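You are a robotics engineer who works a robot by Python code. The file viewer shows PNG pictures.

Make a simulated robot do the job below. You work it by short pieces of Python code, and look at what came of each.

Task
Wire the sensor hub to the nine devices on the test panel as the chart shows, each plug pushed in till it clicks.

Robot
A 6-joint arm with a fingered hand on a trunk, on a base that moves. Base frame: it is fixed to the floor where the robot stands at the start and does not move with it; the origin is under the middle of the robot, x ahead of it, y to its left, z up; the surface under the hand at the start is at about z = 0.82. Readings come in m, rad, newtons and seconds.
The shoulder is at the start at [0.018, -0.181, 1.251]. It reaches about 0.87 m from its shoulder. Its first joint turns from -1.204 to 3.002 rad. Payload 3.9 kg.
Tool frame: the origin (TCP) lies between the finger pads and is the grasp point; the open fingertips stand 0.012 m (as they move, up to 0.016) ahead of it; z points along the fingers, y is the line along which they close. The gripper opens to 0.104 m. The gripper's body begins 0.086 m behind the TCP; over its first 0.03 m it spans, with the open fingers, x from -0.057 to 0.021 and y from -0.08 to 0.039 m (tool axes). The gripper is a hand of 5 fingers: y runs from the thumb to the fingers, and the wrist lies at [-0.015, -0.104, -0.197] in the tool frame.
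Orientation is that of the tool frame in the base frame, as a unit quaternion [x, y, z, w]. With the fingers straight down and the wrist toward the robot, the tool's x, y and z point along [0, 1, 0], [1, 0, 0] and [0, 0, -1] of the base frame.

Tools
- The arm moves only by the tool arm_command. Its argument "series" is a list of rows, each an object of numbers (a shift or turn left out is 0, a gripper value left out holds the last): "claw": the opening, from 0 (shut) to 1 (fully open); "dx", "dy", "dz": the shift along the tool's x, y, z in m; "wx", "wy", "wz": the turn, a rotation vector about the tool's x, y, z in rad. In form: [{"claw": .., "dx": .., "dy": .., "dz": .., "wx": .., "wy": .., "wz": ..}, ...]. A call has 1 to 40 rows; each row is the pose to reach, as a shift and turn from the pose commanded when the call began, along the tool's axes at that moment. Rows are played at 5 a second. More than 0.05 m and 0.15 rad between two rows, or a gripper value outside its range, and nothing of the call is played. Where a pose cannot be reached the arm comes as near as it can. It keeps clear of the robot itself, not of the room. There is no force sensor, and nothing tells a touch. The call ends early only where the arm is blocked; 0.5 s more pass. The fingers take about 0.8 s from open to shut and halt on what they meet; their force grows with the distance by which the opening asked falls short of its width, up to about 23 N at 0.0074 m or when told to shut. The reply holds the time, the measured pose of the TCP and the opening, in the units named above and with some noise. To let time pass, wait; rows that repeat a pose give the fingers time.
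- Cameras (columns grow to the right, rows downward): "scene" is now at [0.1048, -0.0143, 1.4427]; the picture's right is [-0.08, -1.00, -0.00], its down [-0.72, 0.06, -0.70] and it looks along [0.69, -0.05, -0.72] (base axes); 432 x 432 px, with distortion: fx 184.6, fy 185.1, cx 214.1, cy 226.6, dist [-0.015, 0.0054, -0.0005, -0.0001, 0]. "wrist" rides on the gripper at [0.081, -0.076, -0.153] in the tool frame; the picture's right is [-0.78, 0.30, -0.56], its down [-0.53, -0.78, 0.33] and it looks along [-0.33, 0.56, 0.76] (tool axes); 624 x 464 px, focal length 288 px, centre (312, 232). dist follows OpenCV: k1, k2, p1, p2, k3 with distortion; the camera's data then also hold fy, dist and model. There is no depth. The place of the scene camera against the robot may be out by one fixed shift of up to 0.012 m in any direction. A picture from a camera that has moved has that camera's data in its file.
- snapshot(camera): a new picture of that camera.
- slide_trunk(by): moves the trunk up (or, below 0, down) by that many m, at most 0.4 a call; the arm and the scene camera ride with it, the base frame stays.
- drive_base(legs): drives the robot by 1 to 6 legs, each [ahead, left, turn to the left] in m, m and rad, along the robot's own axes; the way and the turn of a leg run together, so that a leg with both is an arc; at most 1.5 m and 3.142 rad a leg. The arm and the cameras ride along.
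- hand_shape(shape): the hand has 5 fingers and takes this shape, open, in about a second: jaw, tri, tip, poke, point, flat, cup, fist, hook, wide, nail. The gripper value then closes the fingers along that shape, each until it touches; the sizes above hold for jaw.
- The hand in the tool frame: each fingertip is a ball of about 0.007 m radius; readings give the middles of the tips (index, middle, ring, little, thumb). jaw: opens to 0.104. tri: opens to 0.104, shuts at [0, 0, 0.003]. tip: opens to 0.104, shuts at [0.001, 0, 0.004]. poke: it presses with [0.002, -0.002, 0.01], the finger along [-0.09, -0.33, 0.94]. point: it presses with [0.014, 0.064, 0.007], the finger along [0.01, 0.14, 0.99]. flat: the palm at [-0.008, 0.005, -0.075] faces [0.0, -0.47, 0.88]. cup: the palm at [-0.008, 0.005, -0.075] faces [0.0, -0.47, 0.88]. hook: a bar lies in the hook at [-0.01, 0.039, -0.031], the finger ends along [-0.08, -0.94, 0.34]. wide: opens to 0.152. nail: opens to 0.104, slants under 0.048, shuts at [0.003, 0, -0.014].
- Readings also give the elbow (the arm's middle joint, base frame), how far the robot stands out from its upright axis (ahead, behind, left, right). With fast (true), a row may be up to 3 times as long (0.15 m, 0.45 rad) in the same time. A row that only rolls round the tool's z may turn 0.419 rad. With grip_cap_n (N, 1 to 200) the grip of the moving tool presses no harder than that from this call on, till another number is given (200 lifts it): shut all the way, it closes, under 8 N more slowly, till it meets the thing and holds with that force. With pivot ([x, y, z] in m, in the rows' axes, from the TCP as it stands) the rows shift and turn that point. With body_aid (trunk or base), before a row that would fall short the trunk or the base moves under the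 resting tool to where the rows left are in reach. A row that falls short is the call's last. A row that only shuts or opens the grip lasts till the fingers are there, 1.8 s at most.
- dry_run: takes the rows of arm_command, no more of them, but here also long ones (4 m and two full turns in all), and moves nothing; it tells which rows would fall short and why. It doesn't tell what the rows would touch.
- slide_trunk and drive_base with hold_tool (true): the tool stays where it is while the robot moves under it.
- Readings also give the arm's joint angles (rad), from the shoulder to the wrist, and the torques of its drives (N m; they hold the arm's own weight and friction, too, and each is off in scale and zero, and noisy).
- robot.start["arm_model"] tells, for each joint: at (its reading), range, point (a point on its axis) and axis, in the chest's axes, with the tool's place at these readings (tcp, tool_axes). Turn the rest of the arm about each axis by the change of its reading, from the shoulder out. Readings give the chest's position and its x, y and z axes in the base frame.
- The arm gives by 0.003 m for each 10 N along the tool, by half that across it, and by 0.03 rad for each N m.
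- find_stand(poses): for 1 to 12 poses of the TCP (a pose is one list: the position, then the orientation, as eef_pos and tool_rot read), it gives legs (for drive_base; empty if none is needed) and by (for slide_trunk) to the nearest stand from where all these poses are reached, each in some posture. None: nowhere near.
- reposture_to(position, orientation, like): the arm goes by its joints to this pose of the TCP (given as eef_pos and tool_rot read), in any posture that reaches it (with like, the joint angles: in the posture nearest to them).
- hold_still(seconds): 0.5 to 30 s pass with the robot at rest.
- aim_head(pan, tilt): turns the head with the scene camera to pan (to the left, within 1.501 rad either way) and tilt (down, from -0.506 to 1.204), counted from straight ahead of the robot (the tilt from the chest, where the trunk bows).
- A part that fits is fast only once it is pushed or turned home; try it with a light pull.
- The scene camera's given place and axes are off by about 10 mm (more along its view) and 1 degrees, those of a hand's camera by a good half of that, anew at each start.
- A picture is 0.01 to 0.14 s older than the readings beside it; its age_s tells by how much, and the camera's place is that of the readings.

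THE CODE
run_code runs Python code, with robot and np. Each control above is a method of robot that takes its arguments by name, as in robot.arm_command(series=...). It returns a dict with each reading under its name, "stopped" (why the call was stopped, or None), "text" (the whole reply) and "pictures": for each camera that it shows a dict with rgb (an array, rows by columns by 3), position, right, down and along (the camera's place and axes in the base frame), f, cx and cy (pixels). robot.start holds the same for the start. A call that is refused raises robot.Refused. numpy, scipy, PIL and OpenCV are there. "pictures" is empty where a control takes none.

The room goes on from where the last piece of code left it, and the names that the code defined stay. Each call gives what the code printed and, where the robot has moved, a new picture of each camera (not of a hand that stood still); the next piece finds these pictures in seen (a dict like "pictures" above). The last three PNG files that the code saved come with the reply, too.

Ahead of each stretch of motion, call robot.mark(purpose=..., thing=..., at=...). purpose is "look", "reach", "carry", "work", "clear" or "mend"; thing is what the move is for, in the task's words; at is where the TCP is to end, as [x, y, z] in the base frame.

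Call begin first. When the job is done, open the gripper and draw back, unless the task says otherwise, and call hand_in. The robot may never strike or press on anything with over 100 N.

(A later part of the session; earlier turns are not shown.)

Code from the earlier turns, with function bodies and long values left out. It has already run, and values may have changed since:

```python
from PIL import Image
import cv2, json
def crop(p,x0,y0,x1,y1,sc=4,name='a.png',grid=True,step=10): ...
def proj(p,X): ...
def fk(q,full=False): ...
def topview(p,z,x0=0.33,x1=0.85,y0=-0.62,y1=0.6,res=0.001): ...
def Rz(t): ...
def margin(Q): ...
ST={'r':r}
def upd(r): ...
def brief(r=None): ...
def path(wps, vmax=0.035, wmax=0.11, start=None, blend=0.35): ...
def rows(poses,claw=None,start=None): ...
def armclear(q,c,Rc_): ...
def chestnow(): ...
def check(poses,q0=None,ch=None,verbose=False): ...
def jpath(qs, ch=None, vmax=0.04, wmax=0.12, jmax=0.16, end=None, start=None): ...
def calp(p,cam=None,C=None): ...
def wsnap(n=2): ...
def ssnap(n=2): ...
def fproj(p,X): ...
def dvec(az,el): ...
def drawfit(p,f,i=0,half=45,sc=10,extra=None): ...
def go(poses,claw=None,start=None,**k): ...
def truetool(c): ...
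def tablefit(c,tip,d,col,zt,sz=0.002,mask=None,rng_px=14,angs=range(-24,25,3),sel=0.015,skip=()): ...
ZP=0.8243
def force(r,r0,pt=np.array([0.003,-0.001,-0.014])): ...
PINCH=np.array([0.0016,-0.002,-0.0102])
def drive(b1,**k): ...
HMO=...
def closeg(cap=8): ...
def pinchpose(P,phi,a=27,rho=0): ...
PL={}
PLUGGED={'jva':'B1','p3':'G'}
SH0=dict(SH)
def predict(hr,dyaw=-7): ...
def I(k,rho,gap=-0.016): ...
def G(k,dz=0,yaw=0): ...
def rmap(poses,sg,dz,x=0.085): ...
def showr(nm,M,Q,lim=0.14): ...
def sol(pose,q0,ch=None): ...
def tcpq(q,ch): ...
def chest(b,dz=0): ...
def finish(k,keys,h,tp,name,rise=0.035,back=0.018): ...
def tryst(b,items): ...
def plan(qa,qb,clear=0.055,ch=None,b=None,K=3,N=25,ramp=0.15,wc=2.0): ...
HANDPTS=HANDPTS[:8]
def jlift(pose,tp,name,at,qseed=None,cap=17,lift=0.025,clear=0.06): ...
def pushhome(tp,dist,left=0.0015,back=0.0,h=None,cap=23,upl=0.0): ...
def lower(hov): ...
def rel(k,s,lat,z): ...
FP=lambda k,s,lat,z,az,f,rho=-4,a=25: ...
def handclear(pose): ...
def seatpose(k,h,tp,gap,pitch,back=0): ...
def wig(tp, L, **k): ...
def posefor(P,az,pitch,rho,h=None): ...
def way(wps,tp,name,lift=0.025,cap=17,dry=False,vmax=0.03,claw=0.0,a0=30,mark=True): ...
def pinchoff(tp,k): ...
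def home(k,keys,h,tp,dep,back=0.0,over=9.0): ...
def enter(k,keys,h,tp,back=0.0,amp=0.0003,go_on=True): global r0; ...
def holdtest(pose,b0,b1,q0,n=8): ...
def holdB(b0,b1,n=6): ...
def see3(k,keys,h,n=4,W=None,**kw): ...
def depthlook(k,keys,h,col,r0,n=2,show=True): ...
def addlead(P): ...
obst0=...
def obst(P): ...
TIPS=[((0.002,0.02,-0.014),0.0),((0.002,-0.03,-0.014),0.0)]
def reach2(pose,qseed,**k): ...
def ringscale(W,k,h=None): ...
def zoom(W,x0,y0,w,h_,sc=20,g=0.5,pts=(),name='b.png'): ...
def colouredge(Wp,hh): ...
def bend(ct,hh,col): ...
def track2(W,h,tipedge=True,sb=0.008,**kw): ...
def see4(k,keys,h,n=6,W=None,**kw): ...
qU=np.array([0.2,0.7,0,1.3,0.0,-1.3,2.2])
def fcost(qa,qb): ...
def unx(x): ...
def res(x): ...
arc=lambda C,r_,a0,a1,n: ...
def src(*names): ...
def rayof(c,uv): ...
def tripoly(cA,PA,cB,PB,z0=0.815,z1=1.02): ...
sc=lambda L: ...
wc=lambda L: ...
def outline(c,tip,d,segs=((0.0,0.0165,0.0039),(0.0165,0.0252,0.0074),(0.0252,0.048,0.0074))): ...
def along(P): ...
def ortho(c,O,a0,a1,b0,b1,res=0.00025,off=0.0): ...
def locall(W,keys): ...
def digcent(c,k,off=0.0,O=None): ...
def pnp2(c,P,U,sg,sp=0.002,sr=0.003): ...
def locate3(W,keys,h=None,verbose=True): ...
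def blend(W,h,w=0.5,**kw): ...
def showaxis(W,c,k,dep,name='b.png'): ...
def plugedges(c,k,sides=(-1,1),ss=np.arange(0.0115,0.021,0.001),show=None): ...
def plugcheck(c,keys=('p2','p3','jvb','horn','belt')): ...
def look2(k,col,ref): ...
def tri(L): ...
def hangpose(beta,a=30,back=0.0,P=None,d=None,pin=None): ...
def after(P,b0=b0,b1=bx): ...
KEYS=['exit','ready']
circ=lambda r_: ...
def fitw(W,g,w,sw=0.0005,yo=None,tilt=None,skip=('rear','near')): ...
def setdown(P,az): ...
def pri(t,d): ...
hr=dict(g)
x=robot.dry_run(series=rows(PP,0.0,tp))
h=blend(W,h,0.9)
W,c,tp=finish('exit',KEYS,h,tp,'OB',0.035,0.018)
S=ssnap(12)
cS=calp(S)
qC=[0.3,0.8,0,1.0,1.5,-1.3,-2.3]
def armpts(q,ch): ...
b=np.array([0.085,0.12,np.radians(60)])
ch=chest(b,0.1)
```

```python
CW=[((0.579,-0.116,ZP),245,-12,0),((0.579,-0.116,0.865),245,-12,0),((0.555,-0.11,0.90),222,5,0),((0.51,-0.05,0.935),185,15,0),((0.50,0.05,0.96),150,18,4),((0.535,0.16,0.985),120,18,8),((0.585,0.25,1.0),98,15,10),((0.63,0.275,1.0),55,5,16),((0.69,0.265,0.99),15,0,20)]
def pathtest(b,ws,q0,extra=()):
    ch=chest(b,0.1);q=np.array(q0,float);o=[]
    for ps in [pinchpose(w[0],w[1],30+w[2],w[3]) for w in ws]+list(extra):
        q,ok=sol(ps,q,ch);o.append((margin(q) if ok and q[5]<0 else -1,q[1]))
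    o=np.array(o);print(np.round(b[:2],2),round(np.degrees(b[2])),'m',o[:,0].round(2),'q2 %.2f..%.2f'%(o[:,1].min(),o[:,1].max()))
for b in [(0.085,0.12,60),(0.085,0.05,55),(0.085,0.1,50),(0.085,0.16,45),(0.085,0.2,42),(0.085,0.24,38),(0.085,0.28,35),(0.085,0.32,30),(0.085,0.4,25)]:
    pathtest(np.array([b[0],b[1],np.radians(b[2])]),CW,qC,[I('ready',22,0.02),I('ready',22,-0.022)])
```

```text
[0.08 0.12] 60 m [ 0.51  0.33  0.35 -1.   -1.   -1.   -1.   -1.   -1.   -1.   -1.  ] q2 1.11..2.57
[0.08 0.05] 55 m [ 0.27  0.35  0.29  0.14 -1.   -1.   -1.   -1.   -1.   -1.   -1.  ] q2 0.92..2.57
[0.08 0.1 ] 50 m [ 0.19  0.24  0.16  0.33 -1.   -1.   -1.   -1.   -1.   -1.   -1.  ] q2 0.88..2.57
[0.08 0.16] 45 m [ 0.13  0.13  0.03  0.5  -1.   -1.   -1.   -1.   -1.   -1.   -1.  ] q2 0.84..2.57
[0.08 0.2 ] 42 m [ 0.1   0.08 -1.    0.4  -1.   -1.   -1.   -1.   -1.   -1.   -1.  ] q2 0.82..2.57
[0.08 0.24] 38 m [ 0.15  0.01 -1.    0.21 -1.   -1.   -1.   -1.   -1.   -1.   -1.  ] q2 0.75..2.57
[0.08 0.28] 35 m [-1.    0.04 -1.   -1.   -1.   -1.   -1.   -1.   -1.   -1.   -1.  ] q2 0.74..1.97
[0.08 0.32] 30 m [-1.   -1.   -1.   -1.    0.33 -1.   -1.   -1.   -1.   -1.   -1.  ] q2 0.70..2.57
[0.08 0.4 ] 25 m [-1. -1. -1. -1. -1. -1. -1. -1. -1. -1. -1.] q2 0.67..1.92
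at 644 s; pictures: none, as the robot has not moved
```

```python
CW=[((0.579,-0.116,ZP),245,-12,0),((0.579,-0.116,0.865),245,-12,0),((0.555,-0.11,0.90),222,0,0),((0.51,-0.08,0.92),195,5,0),((0.46,-0.03,0.935),175,10,0),((0.45,0.04,0.95),155,12,5),((0.48,0.12,0.965),135,14,8),((0.53,0.19,0.985),116,14,10),((0.585,0.25,1.0),98,12,12),((0.63,0.275,1.0),55,5,16),((0.69,0.265,0.99),15,0,20)]
PS=[pinchpose(w[0],w[1],30+w[2],w[3]) for w in CW]+[I('ready',22,-0.022)]
def bestq(ps,ch):
    best=(-1,None)
    for q5,q7 in[(-0.4,2.2),(0.5,1),(1.5,-0.3),(1.7,-1.3),(1.3,-2.3),(2.3,-1.3)]:
        q,ok=sol(ps,np.array([0,0.8,0,1.3,q5,-1.3,q7]),ch)
        if ok and q[5]<0:
            m=min(margin(q),1.55-q[1],q[1]+0.15)
            if m>best[0]: best=(m,q)
    return best
print(' '*18,[w[1] for w in CW])
for b in [(0.085,0.12,60),(0.085,0.16,50),(0.085,0.1,50),(0.085,0.16,40),(0.085,0.2,30),(0.085,0.28,30),(0.085,0.25,20),(0.085,0.33,20),(0.085,0.33,10),(0.085,0.40,15),(0.085,0.42,8),(0.085,0.46,2)]:
    ch=chest(np.array([b[0],b[1],np.radians(b[2])]),0.1);print(str(b).ljust(18),' '.join('%5.2f'%bestq(ps,ch)[0] for ps in PS))
```

```text
[245, 245, 222, 195, 175, 155, 135, 116, 98, 55, 15]
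(0.085, 0.12, 60)   0.44  0.19  0.04 -1.00 -1.00 -1.00 -1.00 -1.00 -1.00  0.39  0.13  0.16
(0.085, 0.16, 50)   0.25  0.32  0.31 -1.00 -1.00 -1.00 -1.00 -1.00  0.32  0.43  0.21  0.22
(0.085, 0.1, 50)    0.19  0.24  0.32 -0.02 -1.00 -1.00 -1.00  0.14  0.35  0.23  0.22  0.29
(0.085, 0.16, 40)   0.05 -1.00 -1.00  0.32 -1.00 -1.00 -1.00  0.28  0.36  0.14  0.12  0.23
(0.085, 0.2, 30)   -1.00 -1.00 -1.00  0.07  0.34  0.09  0.27  0.36  0.42  0.02 -0.00  0.11
(0.085, 0.28, 30)  -1.00 -1.00 -1.00  0.00  0.25 -1.00 -1.00 -0.18  0.38  0.31  0.18  0.25
(0.085, 0.25, 20)  -1.00 -1.00 -1.00 -1.00  0.18  0.49  0.56  0.46  0.39 -0.06 -0.10  0.01
(0.085, 0.33, 20)  -1.00 -1.00 -1.00 -1.00  0.08  0.33  0.29  0.48  0.47  0.23  0.09  0.15
(0.085, 0.33, 10)  -1.00 -1.00 -1.00 -1.00 -1.00  0.23  0.53  0.62  0.42 -0.02 -0.11 -0.03
(0.085, 0.4, 15)   -1.00 -1.00 -1.00 -1.00 -1.00  0.31  0.41  0.48  0.57  0.38  0.17  0.19
(0.085, 0.42, 8)   -1.00 -1.00 -1.00 -1.00 -1.00  0.06  0.43  0.68  0.66  0.25  0.07  0.09
(0.085, 0.46, 2)   -1.00 -1.00 -1.00 -1.00 -1.00 -1.00  0.21  0.48  0.55  0.24  0.05  0.06
at 644 s; pictures: none, as the robot has not moved
```

```python
b1=np.array([0.085,0.16,np.radians(52)]);ch=chest(b1,0.1)
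via=pinchpose((0.572,-0.116,0.905),238,18,0);qe,ok=sol(via,qC,ch);print(ok,margin(qe),qe.round(2),armclear(qe,*ch))
pn=tcpq(qe,chestnow());print(pn[0])
W=wsnap(1);tp=truetool(calp(W));q=np.array(ST['r']['joint angles'])
qa=sol(pinchpose((0.67,0.35,1.03),25,27,18),q)[0]
HANDPTS.extend(TIPS)
try: Q=plan(qa,qe,0.07)
finally: del HANDPTS[-2:]
PP,Qs=jpath([q]+list(Q[::3]),end=pn,start=tp,vmax=0.04,wmax=0.135,jmax=0.2);print(len(PP),check(PP));print(np.array([p+R@PINCH for p,R in PP]).round(3)[::3]);print(Qs[::4].round(2))
```

```text
True 0.26188317546527273 [-0.89  1.54  0.    1.36  2.28 -1.3  -2.18] (np.float64(0.05822479610952977), np.float64(0.07444723384806717))
[ 0.346  -0.0314  0.8952]
plan: short 0.000 len 0.53 z 0.891..1.020
34 {'ok': True, 'marg': np.float64(0.16), 'step': np.float64(0.2), 'arm': np.float64(0.156), 'hand': np.float64(0.046), 'q': array([-0.89,  1.54,  0.  ,  1.36,  2.27, -1.3 , -2.17])}
[[ 0.731  0.366  1.019]
 [ 0.676  0.349  1.027]
 [ 0.64   0.298  1.004]
 [ 0.607  0.247  0.982]
 [ 0.573  0.212  0.967]
 [ 0.542  0.183  0.951]
 [ 0.51   0.155  0.935]
 [ 0.477  0.127  0.921]
 [ 0.441  0.096  0.908]
 [ 0.398  0.052  0.901]
 [ 0.359  0.     0.902]
 [ 0.348 -0.032  0.905]]
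[[ 0.53  0.01  0.    1.48 -0.37 -1.67  2.05]
 [ 0.32  0.13  0.    1.84 -0.2  -1.75  1.53]
 [ 0.21  0.36  0.    1.89  0.04 -1.83  1.12]
 [ 0.1   0.54  0.    1.91  0.3  -1.86  0.72]
 [ 0.    0.71  0.    1.89  0.59 -1.83  0.31]
 [-0.11  0.87  0.    1.84  0.92 -1.75 -0.13]
 [-0.26  1.04  0.    1.75  1.3  -1.64 -0.66]
 [-0.52  1.29  0.    1.59  1.76 -1.47 -1.37]
 [-0.86  1.52  0.    1.38  2.23 -1.31 -2.11]]
at 644 s; pictures: none, as the robot has not moved
```

```python
b1=np.array([0.085,0.16,np.radians(50.5)]);ch=chest(b1,0.1)
via=pinchpose((0.572,-0.116,0.89),242,18,0);qe,ok=sol(via,qC,ch);print(ok,margin(qe),qe.round(2),armclear(qe,*ch));pn=tcpq(qe,chestnow())
HANDPTS.extend(TIPS)
try: Q=plan(qa,qe,0.07)
finally: del HANDPTS[-2:]
PP,Qs=jpath([q]+list(Q[::3]),end=pn,start=tp,vmax=0.04,wmax=0.135,jmax=0.2);ck=check(PP);print(len(PP),ck)
x=robot.dry_run(series=rows(PP,0.22,tp));print(x['text'][:120]);assert 'every row' in x['text'] and ck['hand']>0.03 and ck['marg']>0.1
robot.mark(purpose='reach',thing='free orange plug of the port 6 lead',at=[0.579,-0.116,0.815])
r=go(PP,claw=0.22,start=tp)
drive(b1)
W=wsnap(6);c=calp(W);S=ssnap(8);cS=calp(S);crop(W,200,170,400,400,sc=4,name='a.png')
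```

```text
True 0.49678516297871966 [-0.6   1.32  0.    1.37  1.91 -1.51 -2.07] (np.float64(0.05104399257920253), np.float64(0.06436518007047996))
plan: short 0.000 len 0.51 z 0.880..1.020
34 {'ok': True, 'marg': np.float64(0.16), 'step': np.float64(0.2), 'arm': np.float64(0.156), 'hand': np.float64(0.046), 'q': array([-0.6 ,  1.32,  0.  ,  1.37,  1.91, -1.51, -2.07])}
would fall short: row 26 (row 26: the arm can't take that pose from this posture; short by 0.016 m and 5.393 rad; anothe
Traceback (most recent call last):
  File "code359", line 7, in <module>
    x=robot.dry_run(series=rows(PP,0.22,tp));print(x['text'][:120]);assert 'every row' in x['text'] and ck['hand']>0.03 and ck['marg']>0.1
                                                                           ^^^^^^^^^^^^^^^^^^^^^^^^^^^^^^^^^^^^^^^^^^^^^^^^^^^^^^^^^^^^^^^
AssertionError
at 644 s; pictures: scene, wrist
```

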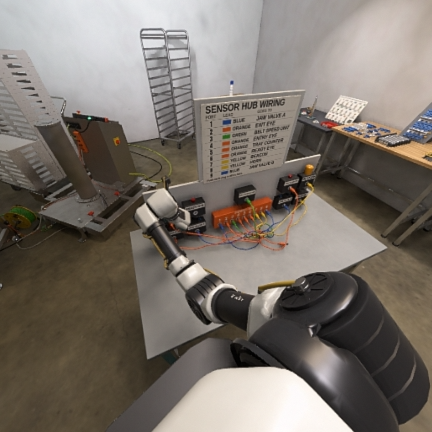

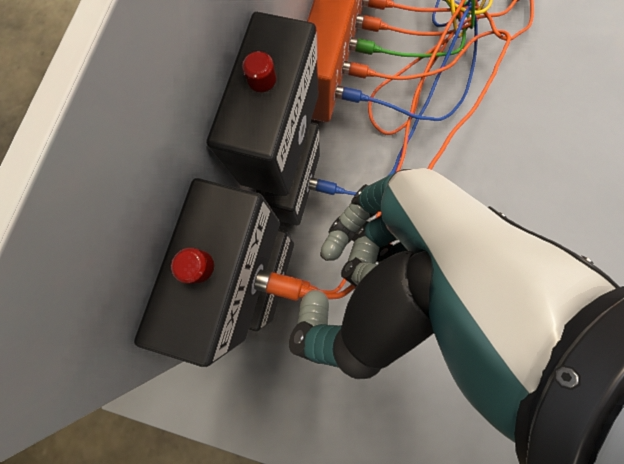

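```python
rw=rows(PP,0.22,tp);prev=np.zeros(3)
for x in rw:
    v=np.array([x['wx'],x['wy'],x['wz']]);v2=v*(1-2*np.pi/max(np.linalg.norm(v),1e-6))
    if np.linalg.norm(v2-prev)<np.linalg.norm(v-prev): v=v2
    x['wx'],x['wy'],x['wz']=map(float,v);prev=v
x=robot.dry_run(series=rw);print(x['text'][:120]);assert 'every row' in x['text']
robot.mark(purpose='reach',thing='free orange plug of the port 6 lead',at=[0.579,-0.116,0.815])
r=upd(robot.arm_command(series=rw));brief(r);assert not r['stopped'] and np.abs(np.array(r['joint angles'])-qe).max()<0.12
drive(b1)
W=wsnap(6);c=calp(W);S=ssnap(8);cS=calp(S);crop(W,200,170,400,400,sc=4,name='a.png')
```

```text
every row is in reach
fingertips at the last pose, as now bent (base frame): [[0.351, -0.006, 0.897], [0.381, -0.014, 0.
t 651.8 stop None p [0.3583, -0.0231, 0.8826] gap 0.0239 q [-0.688, 1.401, 0.0, 1.422, 2.004, -1.426, -2.063] base [0.085, 0.4636, 0.348]
drive clear [0.057 0.07 ] max base x 0.085 tcp ends [ 0.567 -0.119  0.886]
t 655.5 stop None p [0.5717, -0.1144, 0.8831] gap 0.0239 q [-0.691, 1.405, 0.0, 1.422, 2.007, -1.424, -2.065] base [0.0864, 0.1528, 0.892]
at 655 s; pictures: scene, wrist, a.png
```

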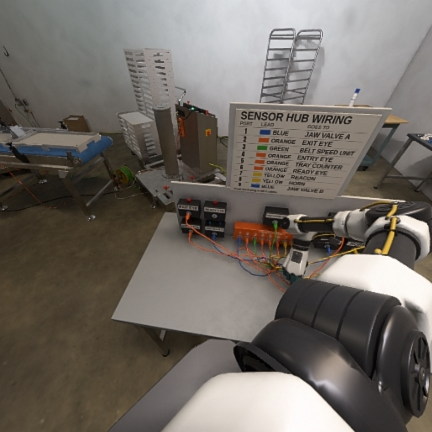

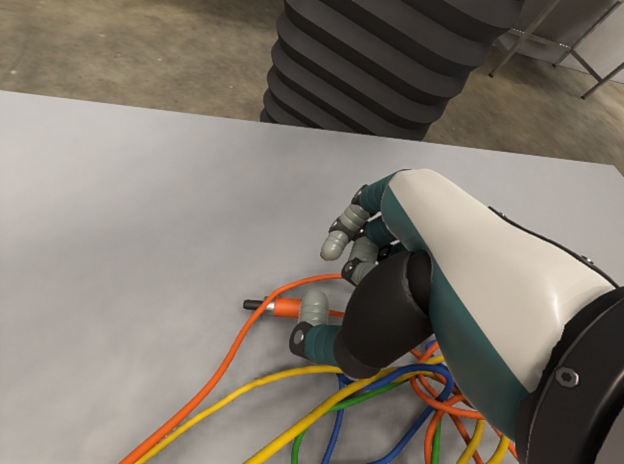

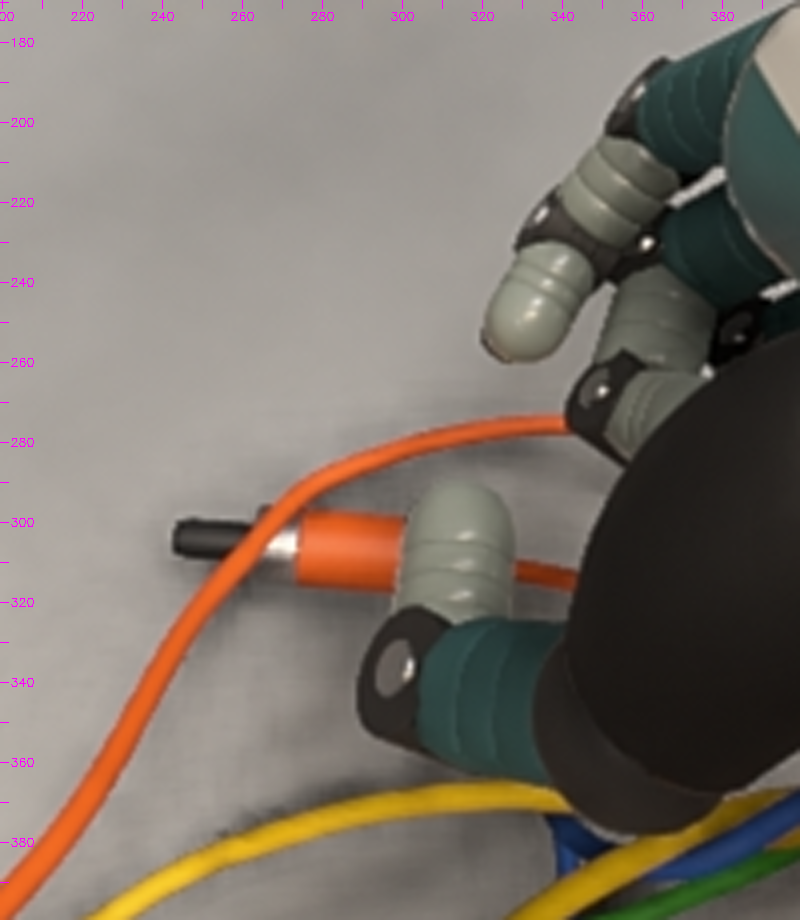

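```python
m=HMO.copy().astype(np.uint8);cv2.polylines(m,[np.array([(245,330),(256,312),(265,300),(276,290),(290,284)],np.int32)],False,0,9);m=m>0
v=rayof(c,(243,303.5));T=c['position']+v*(ZP-c['position'][2])/v[2];v=rayof(c,(295,307.5));U=c['position']+v*(ZP-c['position'][2])/v[2];az0=np.degrees(np.arctan2(*(T-U)[1::-1]));print(T,az0)
SH=dict(SH0);f=tablefit(c,T,dvec(np.radians(az0),0),'orange',ZP,0.0003,mask=m,rng_px=3,angs=range(-4,5,2),skip=('rear',));Image.fromarray(drawfit(c,f,0,60,8)).save('a.png')
bn=np.array(ST['r']['robot x, y, heading']);camo=np.array([0.085,0.4636,0])+Rz(0.348-bn[2])@(cS['position']-[bn[0],bn[1],0]);print(camo)
app=np.array([(0.63,-0.025),(0.60,-0.028),(0.575,-0.048),(0.556,-0.07),(0.551,-0.092),(0.556,-0.115),(0.568,-0.135),(0.59,-0.16),(0.62,-0.19),(0.66,-0.228)])
wl=np.array([(121,463),(160,432),(200,395),(222,367),(240,337),(256,312),(265,300),(276,290),(290,284),(310,278.5),(330,275.5),(342,275.5)]);D=np.concatenate([np.linspace(a,b_,20) for a,b_ in zip(wl[:-1],wl[1:])])
d=f['d']*[1,1,0];d/=np.linalg.norm(d);sd_=np.array([d[1],-d[0],0])
for a in app[3:]:
    A=np.r_[a,0.826];zs=np.linspace(0.817,0.92,300);X=A+np.outer((zs-0.826)/(camo[2]-0.826),camo-A);e=np.linalg.norm(fproj(c,X)[:,None]-D[None],axis=2).min(1);i=e.argmin();print(a,X[i].round(3),e[i].round(1),'along %.0f side %.0f'%(-(X[i]-f['tip'])@d*1e3,(X[i]-f['tip'])@sd_*1e3))
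crop(S,255,235,335,290,sc=12,name='b.png')
```

```text
[ 0.5685 -0.1552  0.8243] -98.85634299929578
plug [ 0.5682 -0.1567  0.8233] z30 0.8240 [-99.4  -1.3] n 46 rms 0.50 sc 2460 | in tool mid [-17.   -4.1  55.9] [ 0.897 -0.309  0.318]
[0.1548 0.4227 1.5512]
[ 0.556 -0.07 ] [ 0.554 -0.067  0.83 ] 3.7 along 86 side 29
[ 0.551 -0.092] [ 0.551 -0.092  0.826] 0.3 along 61 side 28
[ 0.556 -0.115] [ 0.555 -0.114  0.827] 0.1 along 40 side 20
[ 0.568 -0.135] [ 0.562 -0.127  0.837] 0.3 along 29 side 11
[ 0.59 -0.16] [ 0.583 -0.15   0.838] 0.2 along 9 side -13
[ 0.62 -0.19] [ 0.598 -0.161  0.86 ] 0.1 along 0 side -30
[ 0.66  -0.228] [ 0.621 -0.178  0.882] 0.1 along -12 side -55
at 655 s; pictures: a.png, b.png
```

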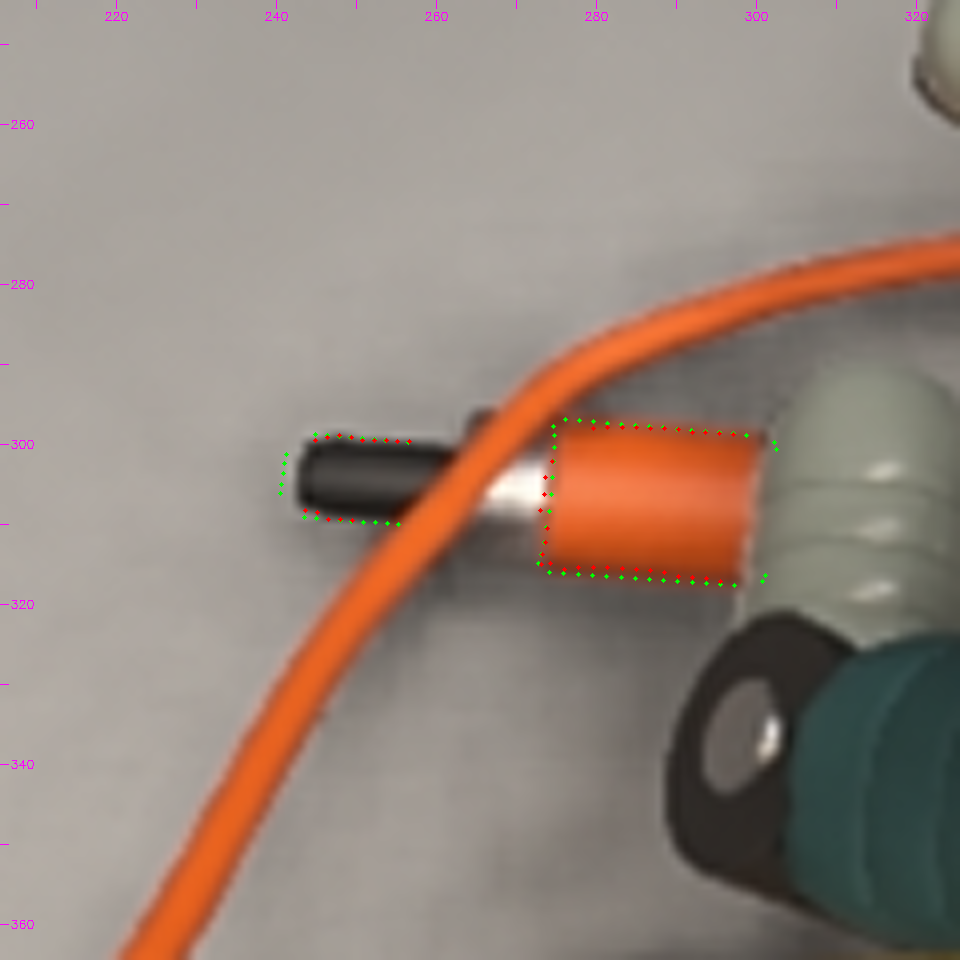

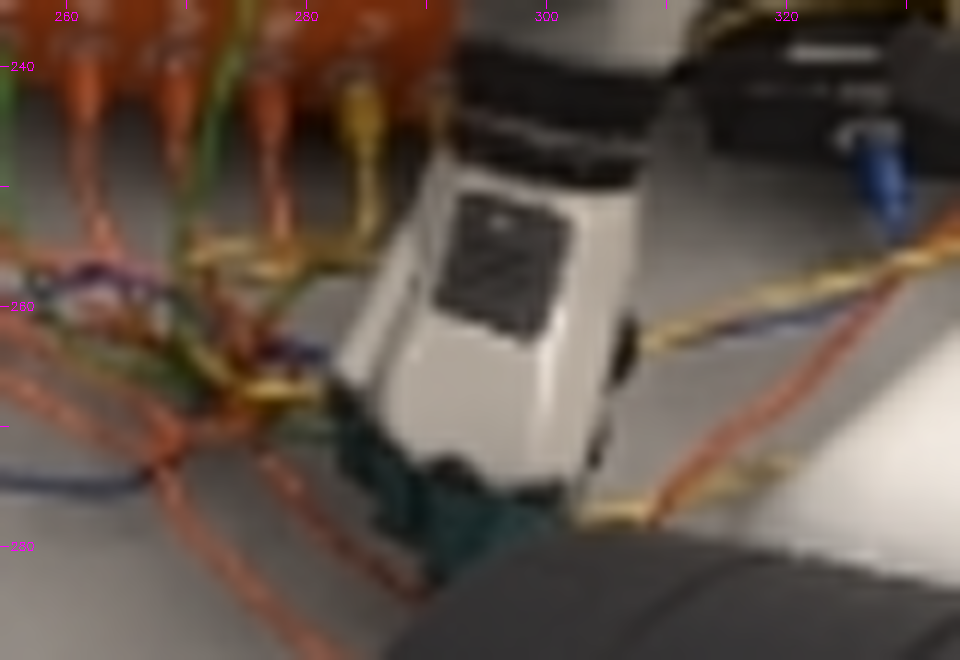

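```python
f=tablefit(c,T,dvec(np.radians(-99.2),0),'orange',ZP,0.0003,mask=m,rng_px=1,angs=range(0,1),skip=('rear',))
PL['OCb']=(np.array([0.5685,-0.1553,ZP]),dvec(np.radians(-99.3),0));ch=chestnow();q=np.array(ST['r']['joint angles'])
Pb=PL['OCb'][0]-0.0545*PL['OCb'][1];print(Pb)
for az,a in[(-104,12),(-104,6),(-104,0),(-110,6)]:
  for off in([0,0,0],[0.005,0.028,0.004],[0.005,0.028,0.05]):
    ps=pinchpose(Pb+off,az,a,0);qq,ok=sol(ps,q,ch);A=armpts(qq,ch)
    print(az,a,off,ok,round(margin(qq),2),qq[1].round(2),'j6',A[3].round(3),'j5end',A[2].round(3),'rigid',obst0(A[2:4]).round(3),'leads',obst(A[2:4]).round(3),'hand',handclear(ps)[:3])
for nm,uv in [('Y1',(320,368)),('Y1',(280,373)),('blue',(341,381))]:
    v=rayof(c,uv);print(nm,[(c['position']+v*(z_-c['position'][2])/v[2]).round(3) for z_ in(0.82,0.84)])
```

```text
plug [ 0.5682 -0.1567  0.8233] z30 0.8241 [-99.4  -1.3] n 46 rms 0.52 sc 2466 | in tool mid [-17.   -4.1  55.9] [ 0.897 -0.308  0.318]
[ 0.5773 -0.1015  0.8243]
-104 12 [0, 0, 0] True 0.33 1.0 j6 [ 0.69  -0.073  1.004] j5end [ 0.665 -0.02   1.023] rigid [0.089 0.082] leads [0.07  0.074] hand [0.117 0.026 0.049]
-104 12 [0.005, 0.028, 0.004] True 0.27 0.97 j6 [ 0.695 -0.045  1.008] j5end [0.668 0.007 1.029] rigid [0.09  0.063] leads [0.075 0.052] hand [0.123 0.003 0.03 ]
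-104 12 [0.005, 0.028, 0.05] True 0.38 1.18 j6 [ 0.695 -0.045  1.054] j5end [0.664 0.003 1.077] rigid [0.121 0.088] leads [0.114 0.085] hand [0.141 0.026 0.045]
-104 6 [0, 0, 0] True 0.44 1.06 j6 [ 0.685 -0.091  1.009] j5end [ 0.663 -0.038  1.03 ] rigid [0.096 0.099] leads [0.08  0.093] hand [0.106 0.041 0.052]
-104 6 [0.005, 0.028, 0.004] True 0.39 1.03 j6 [ 0.69  -0.063  1.013] j5end [ 0.665 -0.012  1.036] rigid [0.094 0.078] leads [0.079 0.07 ] hand [0.116 0.016 0.038]
-104 6 [0.005, 0.028, 0.05] True 0.54 1.28 j6 [ 0.69  -0.063  1.059] j5end [ 0.663 -0.013  1.083] rigid [0.125 0.1  ] leads [0.118 0.099] hand [0.147 0.038 0.051]
-104 0 [0, 0, 0] True 0.53 1.12 j6 [ 0.681 -0.11   1.011] j5end [ 0.663 -0.056  1.034] rigid [0.104 0.117] leads [0.091 0.112] hand [0.096 0.056 0.054]
-104 0 [0.005, 0.028, 0.004] True 0.5 1.09 j6 [ 0.686 -0.082  1.015] j5end [ 0.664 -0.03   1.04 ] rigid [0.098 0.094] leads [0.085 0.088] hand [0.108 0.03  0.046]
-104 0 [0.005, 0.028, 0.05] True 0.49 1.37 j6 [ 0.686 -0.082  1.061] j5end [ 0.664 -0.03   1.086] rigid [0.128 0.107] leads [0.122 0.107] hand [0.134 0.05  0.058]
-110 6 [0, 0, 0] True 0.48 1.08 j6 [ 0.686 -0.103  1.009] j5end [ 0.667 -0.048  1.031] rigid [0.097 0.108] leads [0.083 0.103] hand [0.108 0.048 0.052]
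-110 6 [0.005, 0.028, 0.004] True 0.44 1.06 j6 [ 0.691 -0.075  1.013] j5end [ 0.669 -0.022  1.037] rigid [0.092 0.085] leads [0.079 0.079] hand [0.118 0.022 0.039]
-110 6 [0.005, 0.028, 0.05] True 0.57 1.3 j6 [ 0.691 -0.075  1.059] j5end [ 0.668 -0.023  1.084] rigid [0.123 0.1  ] leads [0.118 0.1  ] hand [0.147 0.042 0.051]
Y1 [array([ 0.621, -0.1  ,  0.82 ]), array([ 0.622, -0.106,  0.84 ])]
Y1 [array([ 0.62 , -0.131,  0.82 ]), array([ 0.621, -0.135,  0.84 ])]
blue [array([ 0.633, -0.084,  0.82 ]), array([ 0.632, -0.093,  0.84 ])]
at 655 s; pictures: none, as the robot has not moved
```

```python
tp=truetool(c);hov=pinchpose(Pb+[0,0,0.024],-104,4,0)
PP=path([hov],vmax=0.02,wmax=0.1,start=tp);ck=check(PP);print(len(PP),ck);assert ck['arm']>0.02 and ck['marg']>0.1
r=go(PP,claw=0.16,start=tp);print(r['fingertips'][0],r['fingertips'][4])
W=wsnap(4);c=calp(W);tp=truetool(c)
T_,d_=PL['OCb'];pts=[proj(c,T_-s_*d_) for s_ in(0,0.025,0.0475,0.0585)];print(np.round(pts,1))
zoom(W,215,215,160,130,sc=7,g=1.0,pts=[((0,255,255),pts)],name='a.png');
```

```text
5 {'ok': True, 'marg': np.float64(0.52), 'step': np.float64(0.09), 'arm': np.float64(0.051), 'hand': np.float64(0.044), 'q': array([-0.55,  1.21,  0.  ,  1.37,  1.79, -1.46, -2.38])}
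go n=5 err mm [-2.1 -1.2 -1.3] rot [4. 2. 2.] t 656.9 stop None p [0.5777, -0.099, 0.8393] gap 0.0168 q [-0.571, 1.23, 0.0, 1.393, 1.815, -1.438, -2.368] base [0.0864, 0.1528, 0.892]
[0.0032, 0.0146, -0.0129] [0.0026, -0.0165, -0.0149]
[[227.7 251.6]
 [263.6 268.3]
 [293.4 282.1]
 [307.2 288.4]]
at 657 s; pictures: scene, wrist, a.png
```

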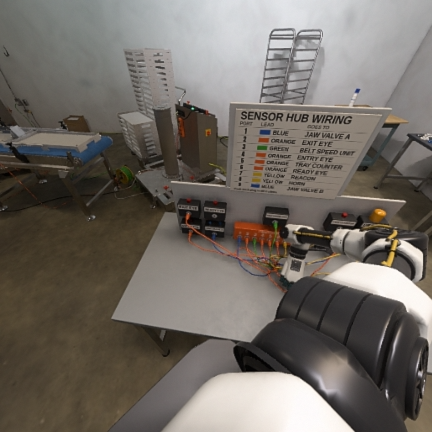

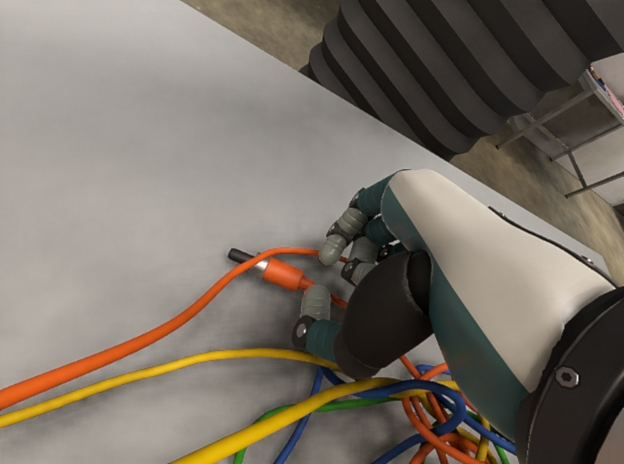

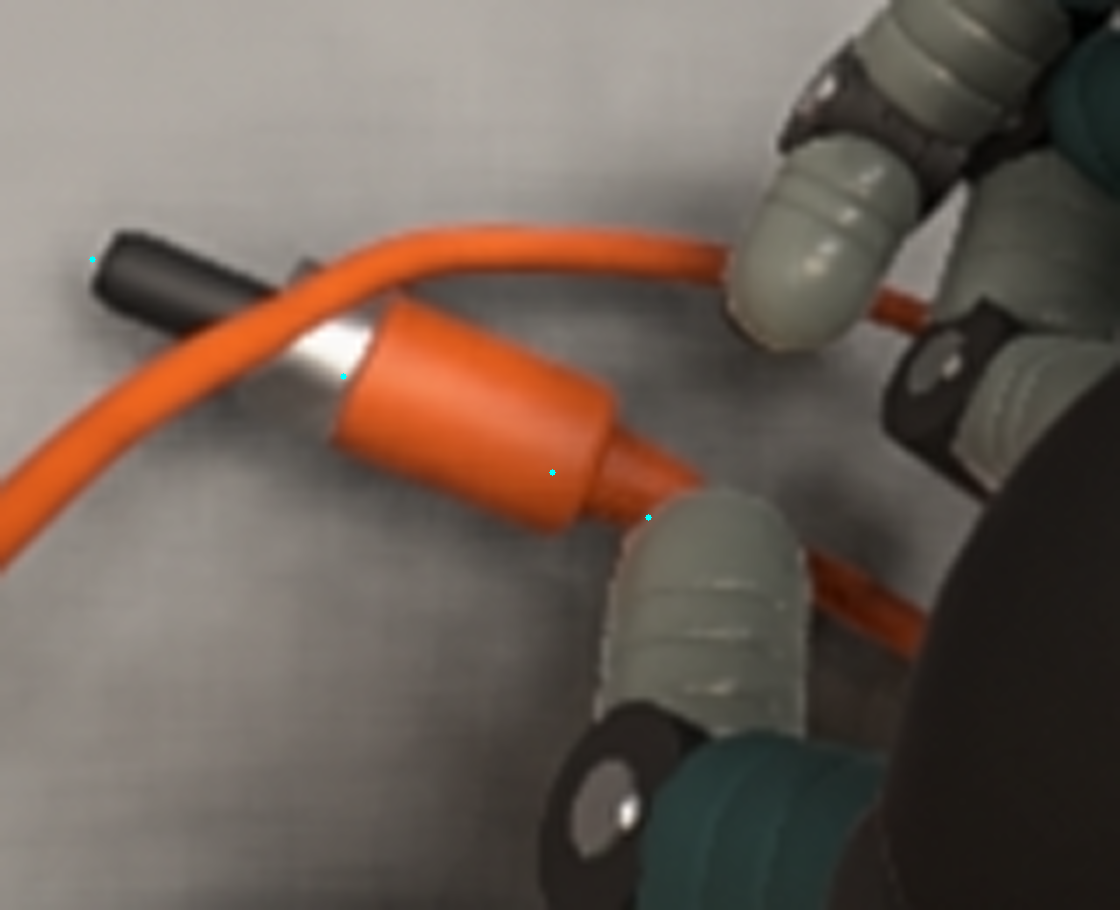

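```python
def onz(c,uv,z=ZP): v=rayof(c,uv);return c['position']+v*(z-c['position'][2])/v[2]
Tt,Rr=onz(c,(229.7,252)),onz(c,(298.5,281.2));dv=(Tt-Rr)/np.linalg.norm(Tt-Rr);print(Tt,Rr,np.linalg.norm(Tt-Rr),np.degrees(np.arctan2(dv[1],dv[0])))
print('tray lead',[((onz(c,uv,0.827)-Rr)@np.array([-dv,[dv[1],-dv[0],0]]).T*1e3).round(0) for uv in[(290,250),(315,252),(343,259)]])
Pb=Rr-0.0068*dv;gp,gR=pinchpose(Pb,-102,4,0);gp=gp+gR@np.array([0,0.0005,0])
PP=[(gp+[0,0,x],gR) for x in(0.015,0.007,0.002,-0.0012,-0.0012)];print(check(PP))
ra=ST['r'];r=go(PP,start=tp);print('F',force(ST['r'],ra)[0]);closeg(10)
W=wsnap(3);c=calp(W);tp=truetool(c);zoom(W,215,215,160,130,sc=7,g=1.0,name='a.png');
```

```text
[ 0.5684 -0.154   0.8243] [ 0.5746 -0.1047  0.8243] 0.04969667606744179 -97.23179632963684
tray lead [array([-13.,  18.]), array([ 6., 25.]), array([30., 30.])]
{'ok': True, 'marg': np.float64(0.46), 'step': np.float64(0.1), 'arm': np.float64(0.032), 'hand': np.float64(0.019), 'q': array([-0.42,  1.07,  0.  ,  1.3 ,  1.62, -1.55, -2.41])}
go n=5 err mm [-0.8 -2.7 -1.7] rot [-3.  3. -6.] t 659.2 stop None p [0.574, -0.0939, 0.8145] gap 0.0166 q [-0.464, 1.105, 0.0, 1.347, 1.658, -1.511, -2.381] base [0.0864, 0.1528, 0.892]
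F [-0.3 -0.6 -1.5]
closed gap 0.0 [0.0053, -0.0002, -0.0143] [0.0026, -0.0098, -0.015]
at 662 s; pictures: scene, wrist, a.png
```

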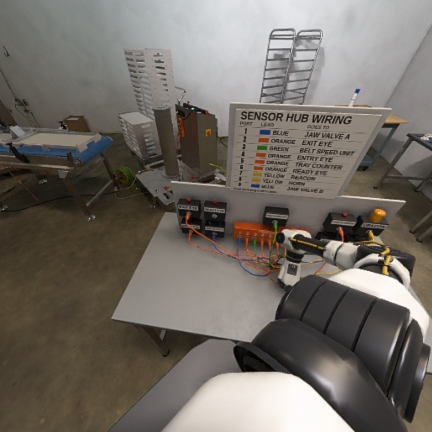

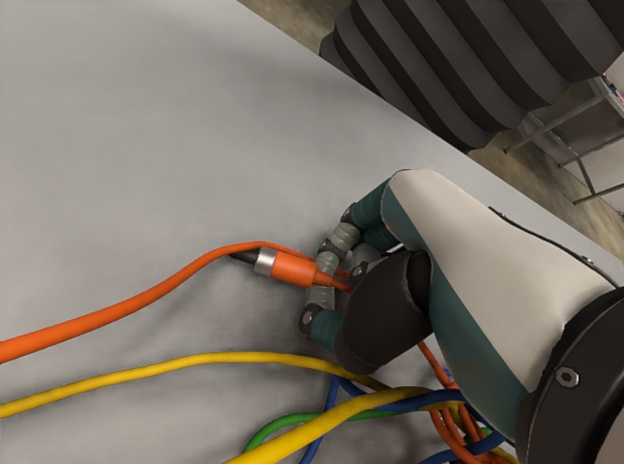

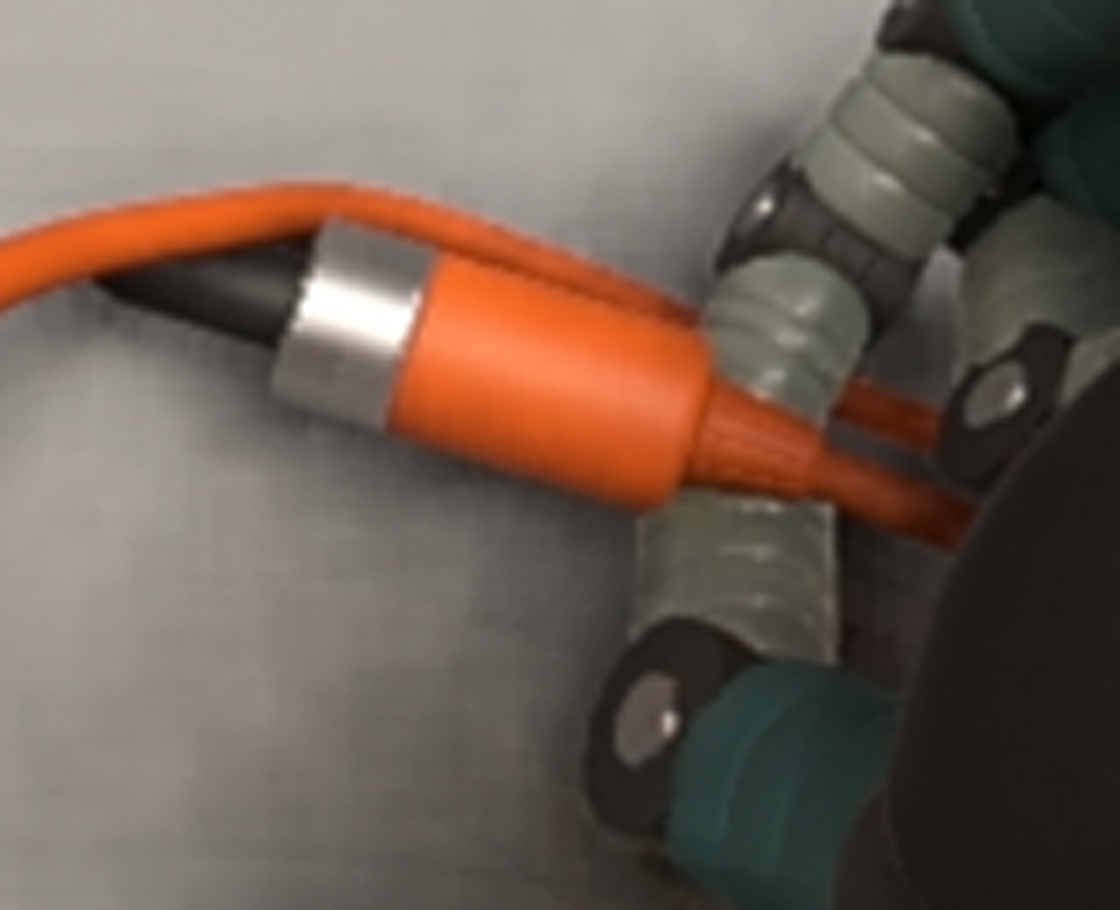

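```python
robot.mark(purpose='mend',thing='free orange plug of the port 6 lead',at=(tp[0]+0.014*dv).tolist())
r=upd(robot.arm_command(series=[dict(claw=0.07),dict(claw=0.14),dict(claw=0.21),dict(claw=0.21)]));brief(r);print(r['fingertips'][0],r['fingertips'][4])
wsnap(2);W=wsnap(3);c=calp(W);tp=truetool(c);zoom(W,215,215,160,130,sc=7,g=1.0,name='a.png');
```

```text
t 664.4 stop None p [0.5747, -0.0933, 0.8136] gap 0.0249 q [-0.45, 1.096, 0.0, 1.339, 1.648, -1.522, -2.382] base [0.0864, 0.1528, 0.892]
[0.0018, 0.0198, -0.0119] [0.0044, -0.0188, -0.0149]
at 664 s; pictures: scene, wrist, a.png
```

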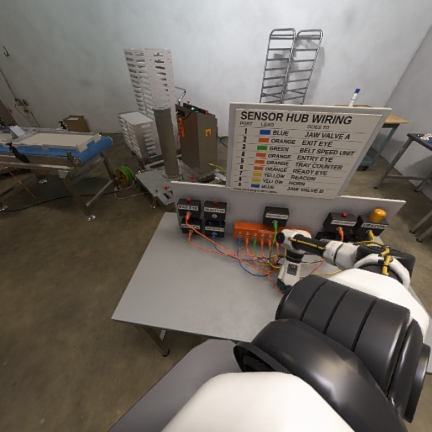

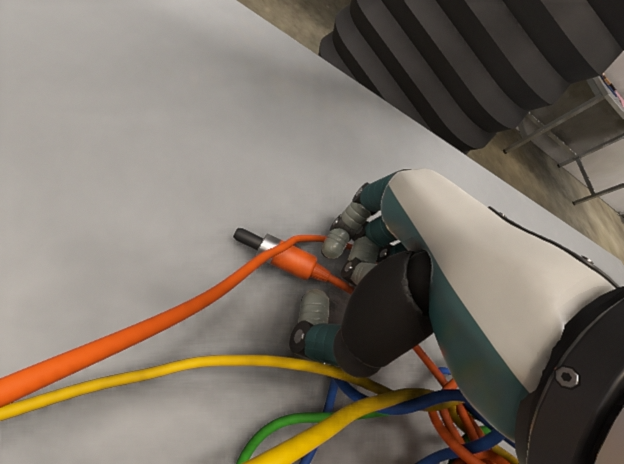

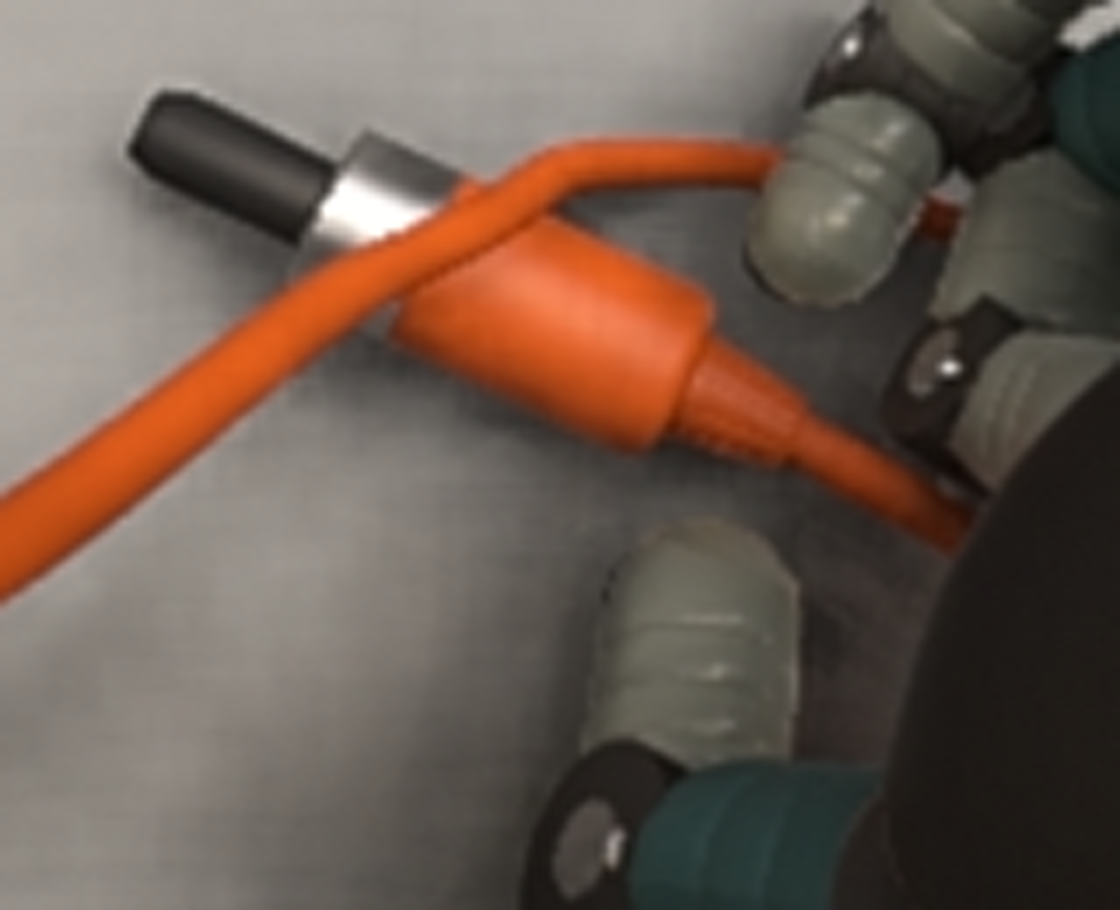

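```python
Tt,Rr=onz(c,(236,232)),onz(c,(311.3,268.5));dv=(Tt-Rr)/np.linalg.norm(Tt-Rr);azp=np.degrees(np.arctan2(dv[1],dv[0]));print(Tt,Rr,np.linalg.norm(Tt-Rr),azp)
P0=tp[0]+tp[1]@PINCH;print('pinch now',P0,(P0-Rr)@dv,(P0-Rr)@np.array([dv[1],-dv[0],0]))
P1=Rr+0.0075*dv;P1[2]=P0[2]+0.0005
PP=[pinchpose(P0*(1-u)+P1*u+[0,0,0.001*(u<1)],-102*(1-u)+(azp+1)*u,4+6*u,0) for u in(0.3,0.65,1,1)];ck=check(PP);print(ck);assert ck['arm']>0.015
ra=ST['r'];r=go(PP,claw=0.21,start=tp);print('F',force(ST['r'],ra)[0],r['fingertips'][0],r['fingertips'][4])
wsnap(1);W=wsnap(3);c=calp(W);tp=truetool(c);zoom(W,215,215,160,130,sc=7,g=1.0,name='a.png');
```

```text
[ 0.5657 -0.1527  0.8243] [ 0.572  -0.1033  0.8243] 0.049750997474122136 -97.35911595941488
pinch now [ 0.5746 -0.0964  0.8237] -0.007208357178692382 -0.0016134037504077555
{'ok': True, 'marg': np.float64(0.36), 'step': np.float64(0.07), 'arm': np.float64(0.029), 'hand': np.float64(0.02), 'q': array([-0.4 ,  1.03,  0.  ,  1.33,  1.46, -1.65, -2.39])}
go n=4 err mm [-2.6 -1.4 -0.3] rot [ 2. -4. -1.] t 665.7 stop None p [0.5717, -0.1093, 0.8142] gap 0.0217 q [-0.4, 1.038, 0.0, 1.351, 1.464, -1.653, -2.363] base [0.0864, 0.1528, 0.892]
F [-0.5 -2.2 -0.5] [0.0017, 0.0183, -0.0138] [0.0018, -0.0191, -0.0147]
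at 666 s; pictures: scene, wrist, a.png
```

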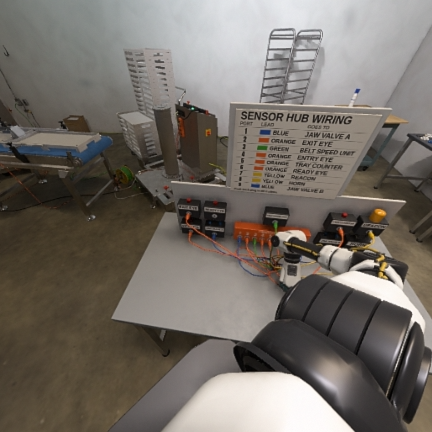

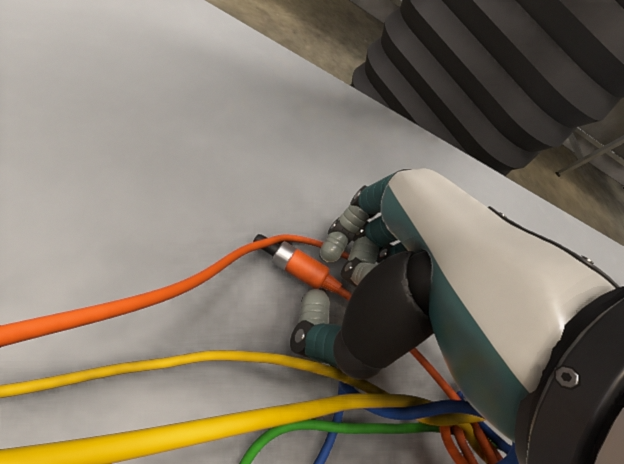

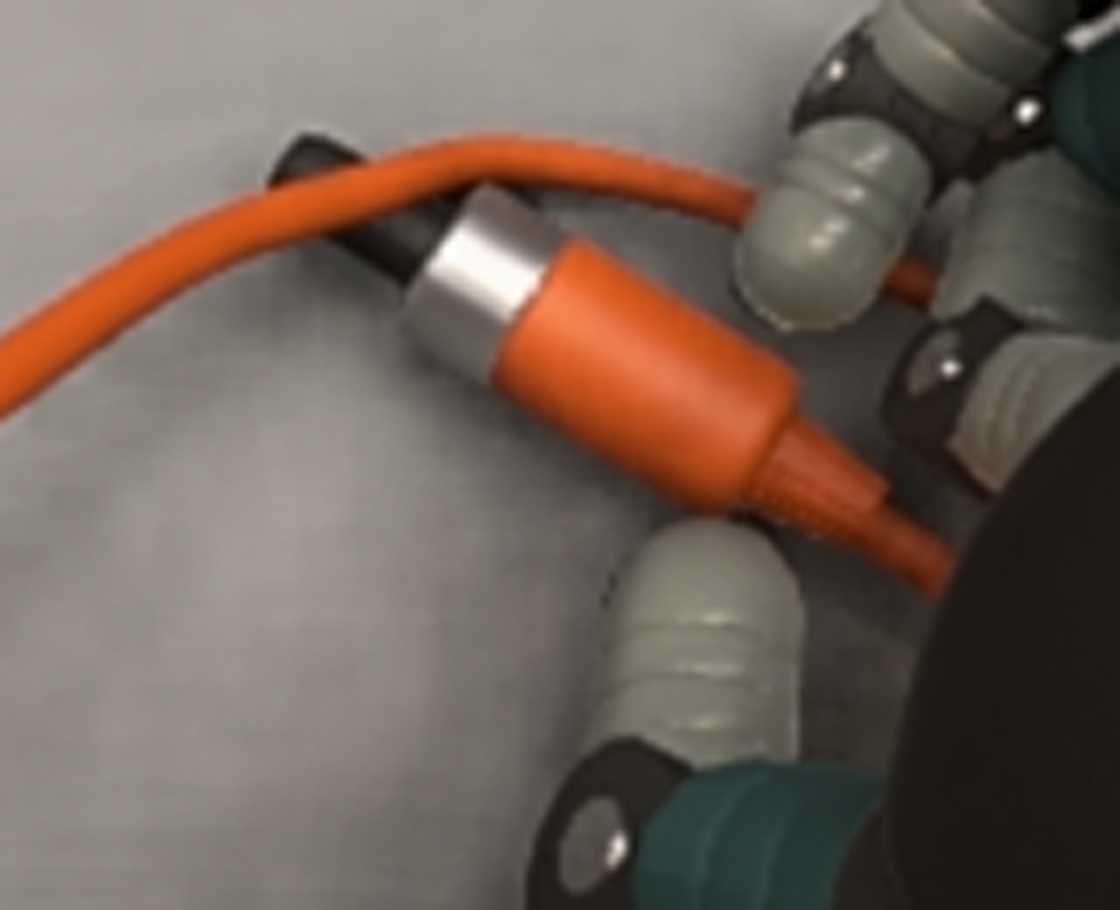

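```python
Cc_,Rr=onz(c,(290.3,259.5)),onz(c,(322.3,278.5));dv=(Cc_-Rr)/np.linalg.norm(Cc_-Rr);azp=np.degrees(np.arctan2(dv[1],dv[0]));print(Cc_,Rr,np.linalg.norm(Cc_-Rr),azp)
P0=tp[0]+tp[1]@PINCH;az_=np.degrees(np.arctan2(tp[1][1,0],tp[1][0,0]));print('pinch now',P0,az_,(P0-Rr)@dv,(P0-Rr)@np.array([dv[1],-dv[0],0]))
P1=Rr+0.009*dv;P1[2]=P0[2]-0.0005
PP=[pinchpose(P0*(1-u)+P1*u,az_*(1-u)+(azp+2)*u,10+4*u,0) for u in(0.5,1,1)];ck=check(PP);print(ck);assert ck['arm']>0.015
ra=ST['r'];r=go(PP,start=tp);print('F',force(ST['r'],ra)[0]);closeg(8)
wsnap(1);W=wsnap(3);c=calp(W);tp=truetool(c);zoom(W,215,215,160,130,sc=7,g=1.0,name='a.png');
```

```text
[ 0.5699 -0.1302  0.8243] [ 0.574  -0.1073  0.8243] 0.023255163688989507 -100.16863948146951
pinch now [ 0.5734 -0.1096  0.8255] -96.38904812718414 0.002403078264766701 0.00012179819330468339
{'ok': True, 'marg': np.float64(0.3), 'step': np.float64(0.04), 'arm': np.float64(0.023), 'hand': np.float64(0.019), 'q': array([-0.35,  1.  ,  0.  ,  1.3 ,  1.4 , -1.71, -2.34])}
go n=3 err mm [-0.9  0.5 -0.5] rot [ 3. -2.  9.] t 666.6 stop None p [0.5712, -0.1173, 0.8152] gap 0.0222 q [-0.37, 1.009, 0.0, 1.326, 1.405, -1.702, -2.318] base [0.0864, 0.1528, 0.892]
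F [-0.4 -0.2  0.1]
closed gap 0.0101 [0.004, 0.0113, -0.0144] [0.0026, -0.0136, -0.0149]
at 669 s; pictures: scene, wrist, a.png
```

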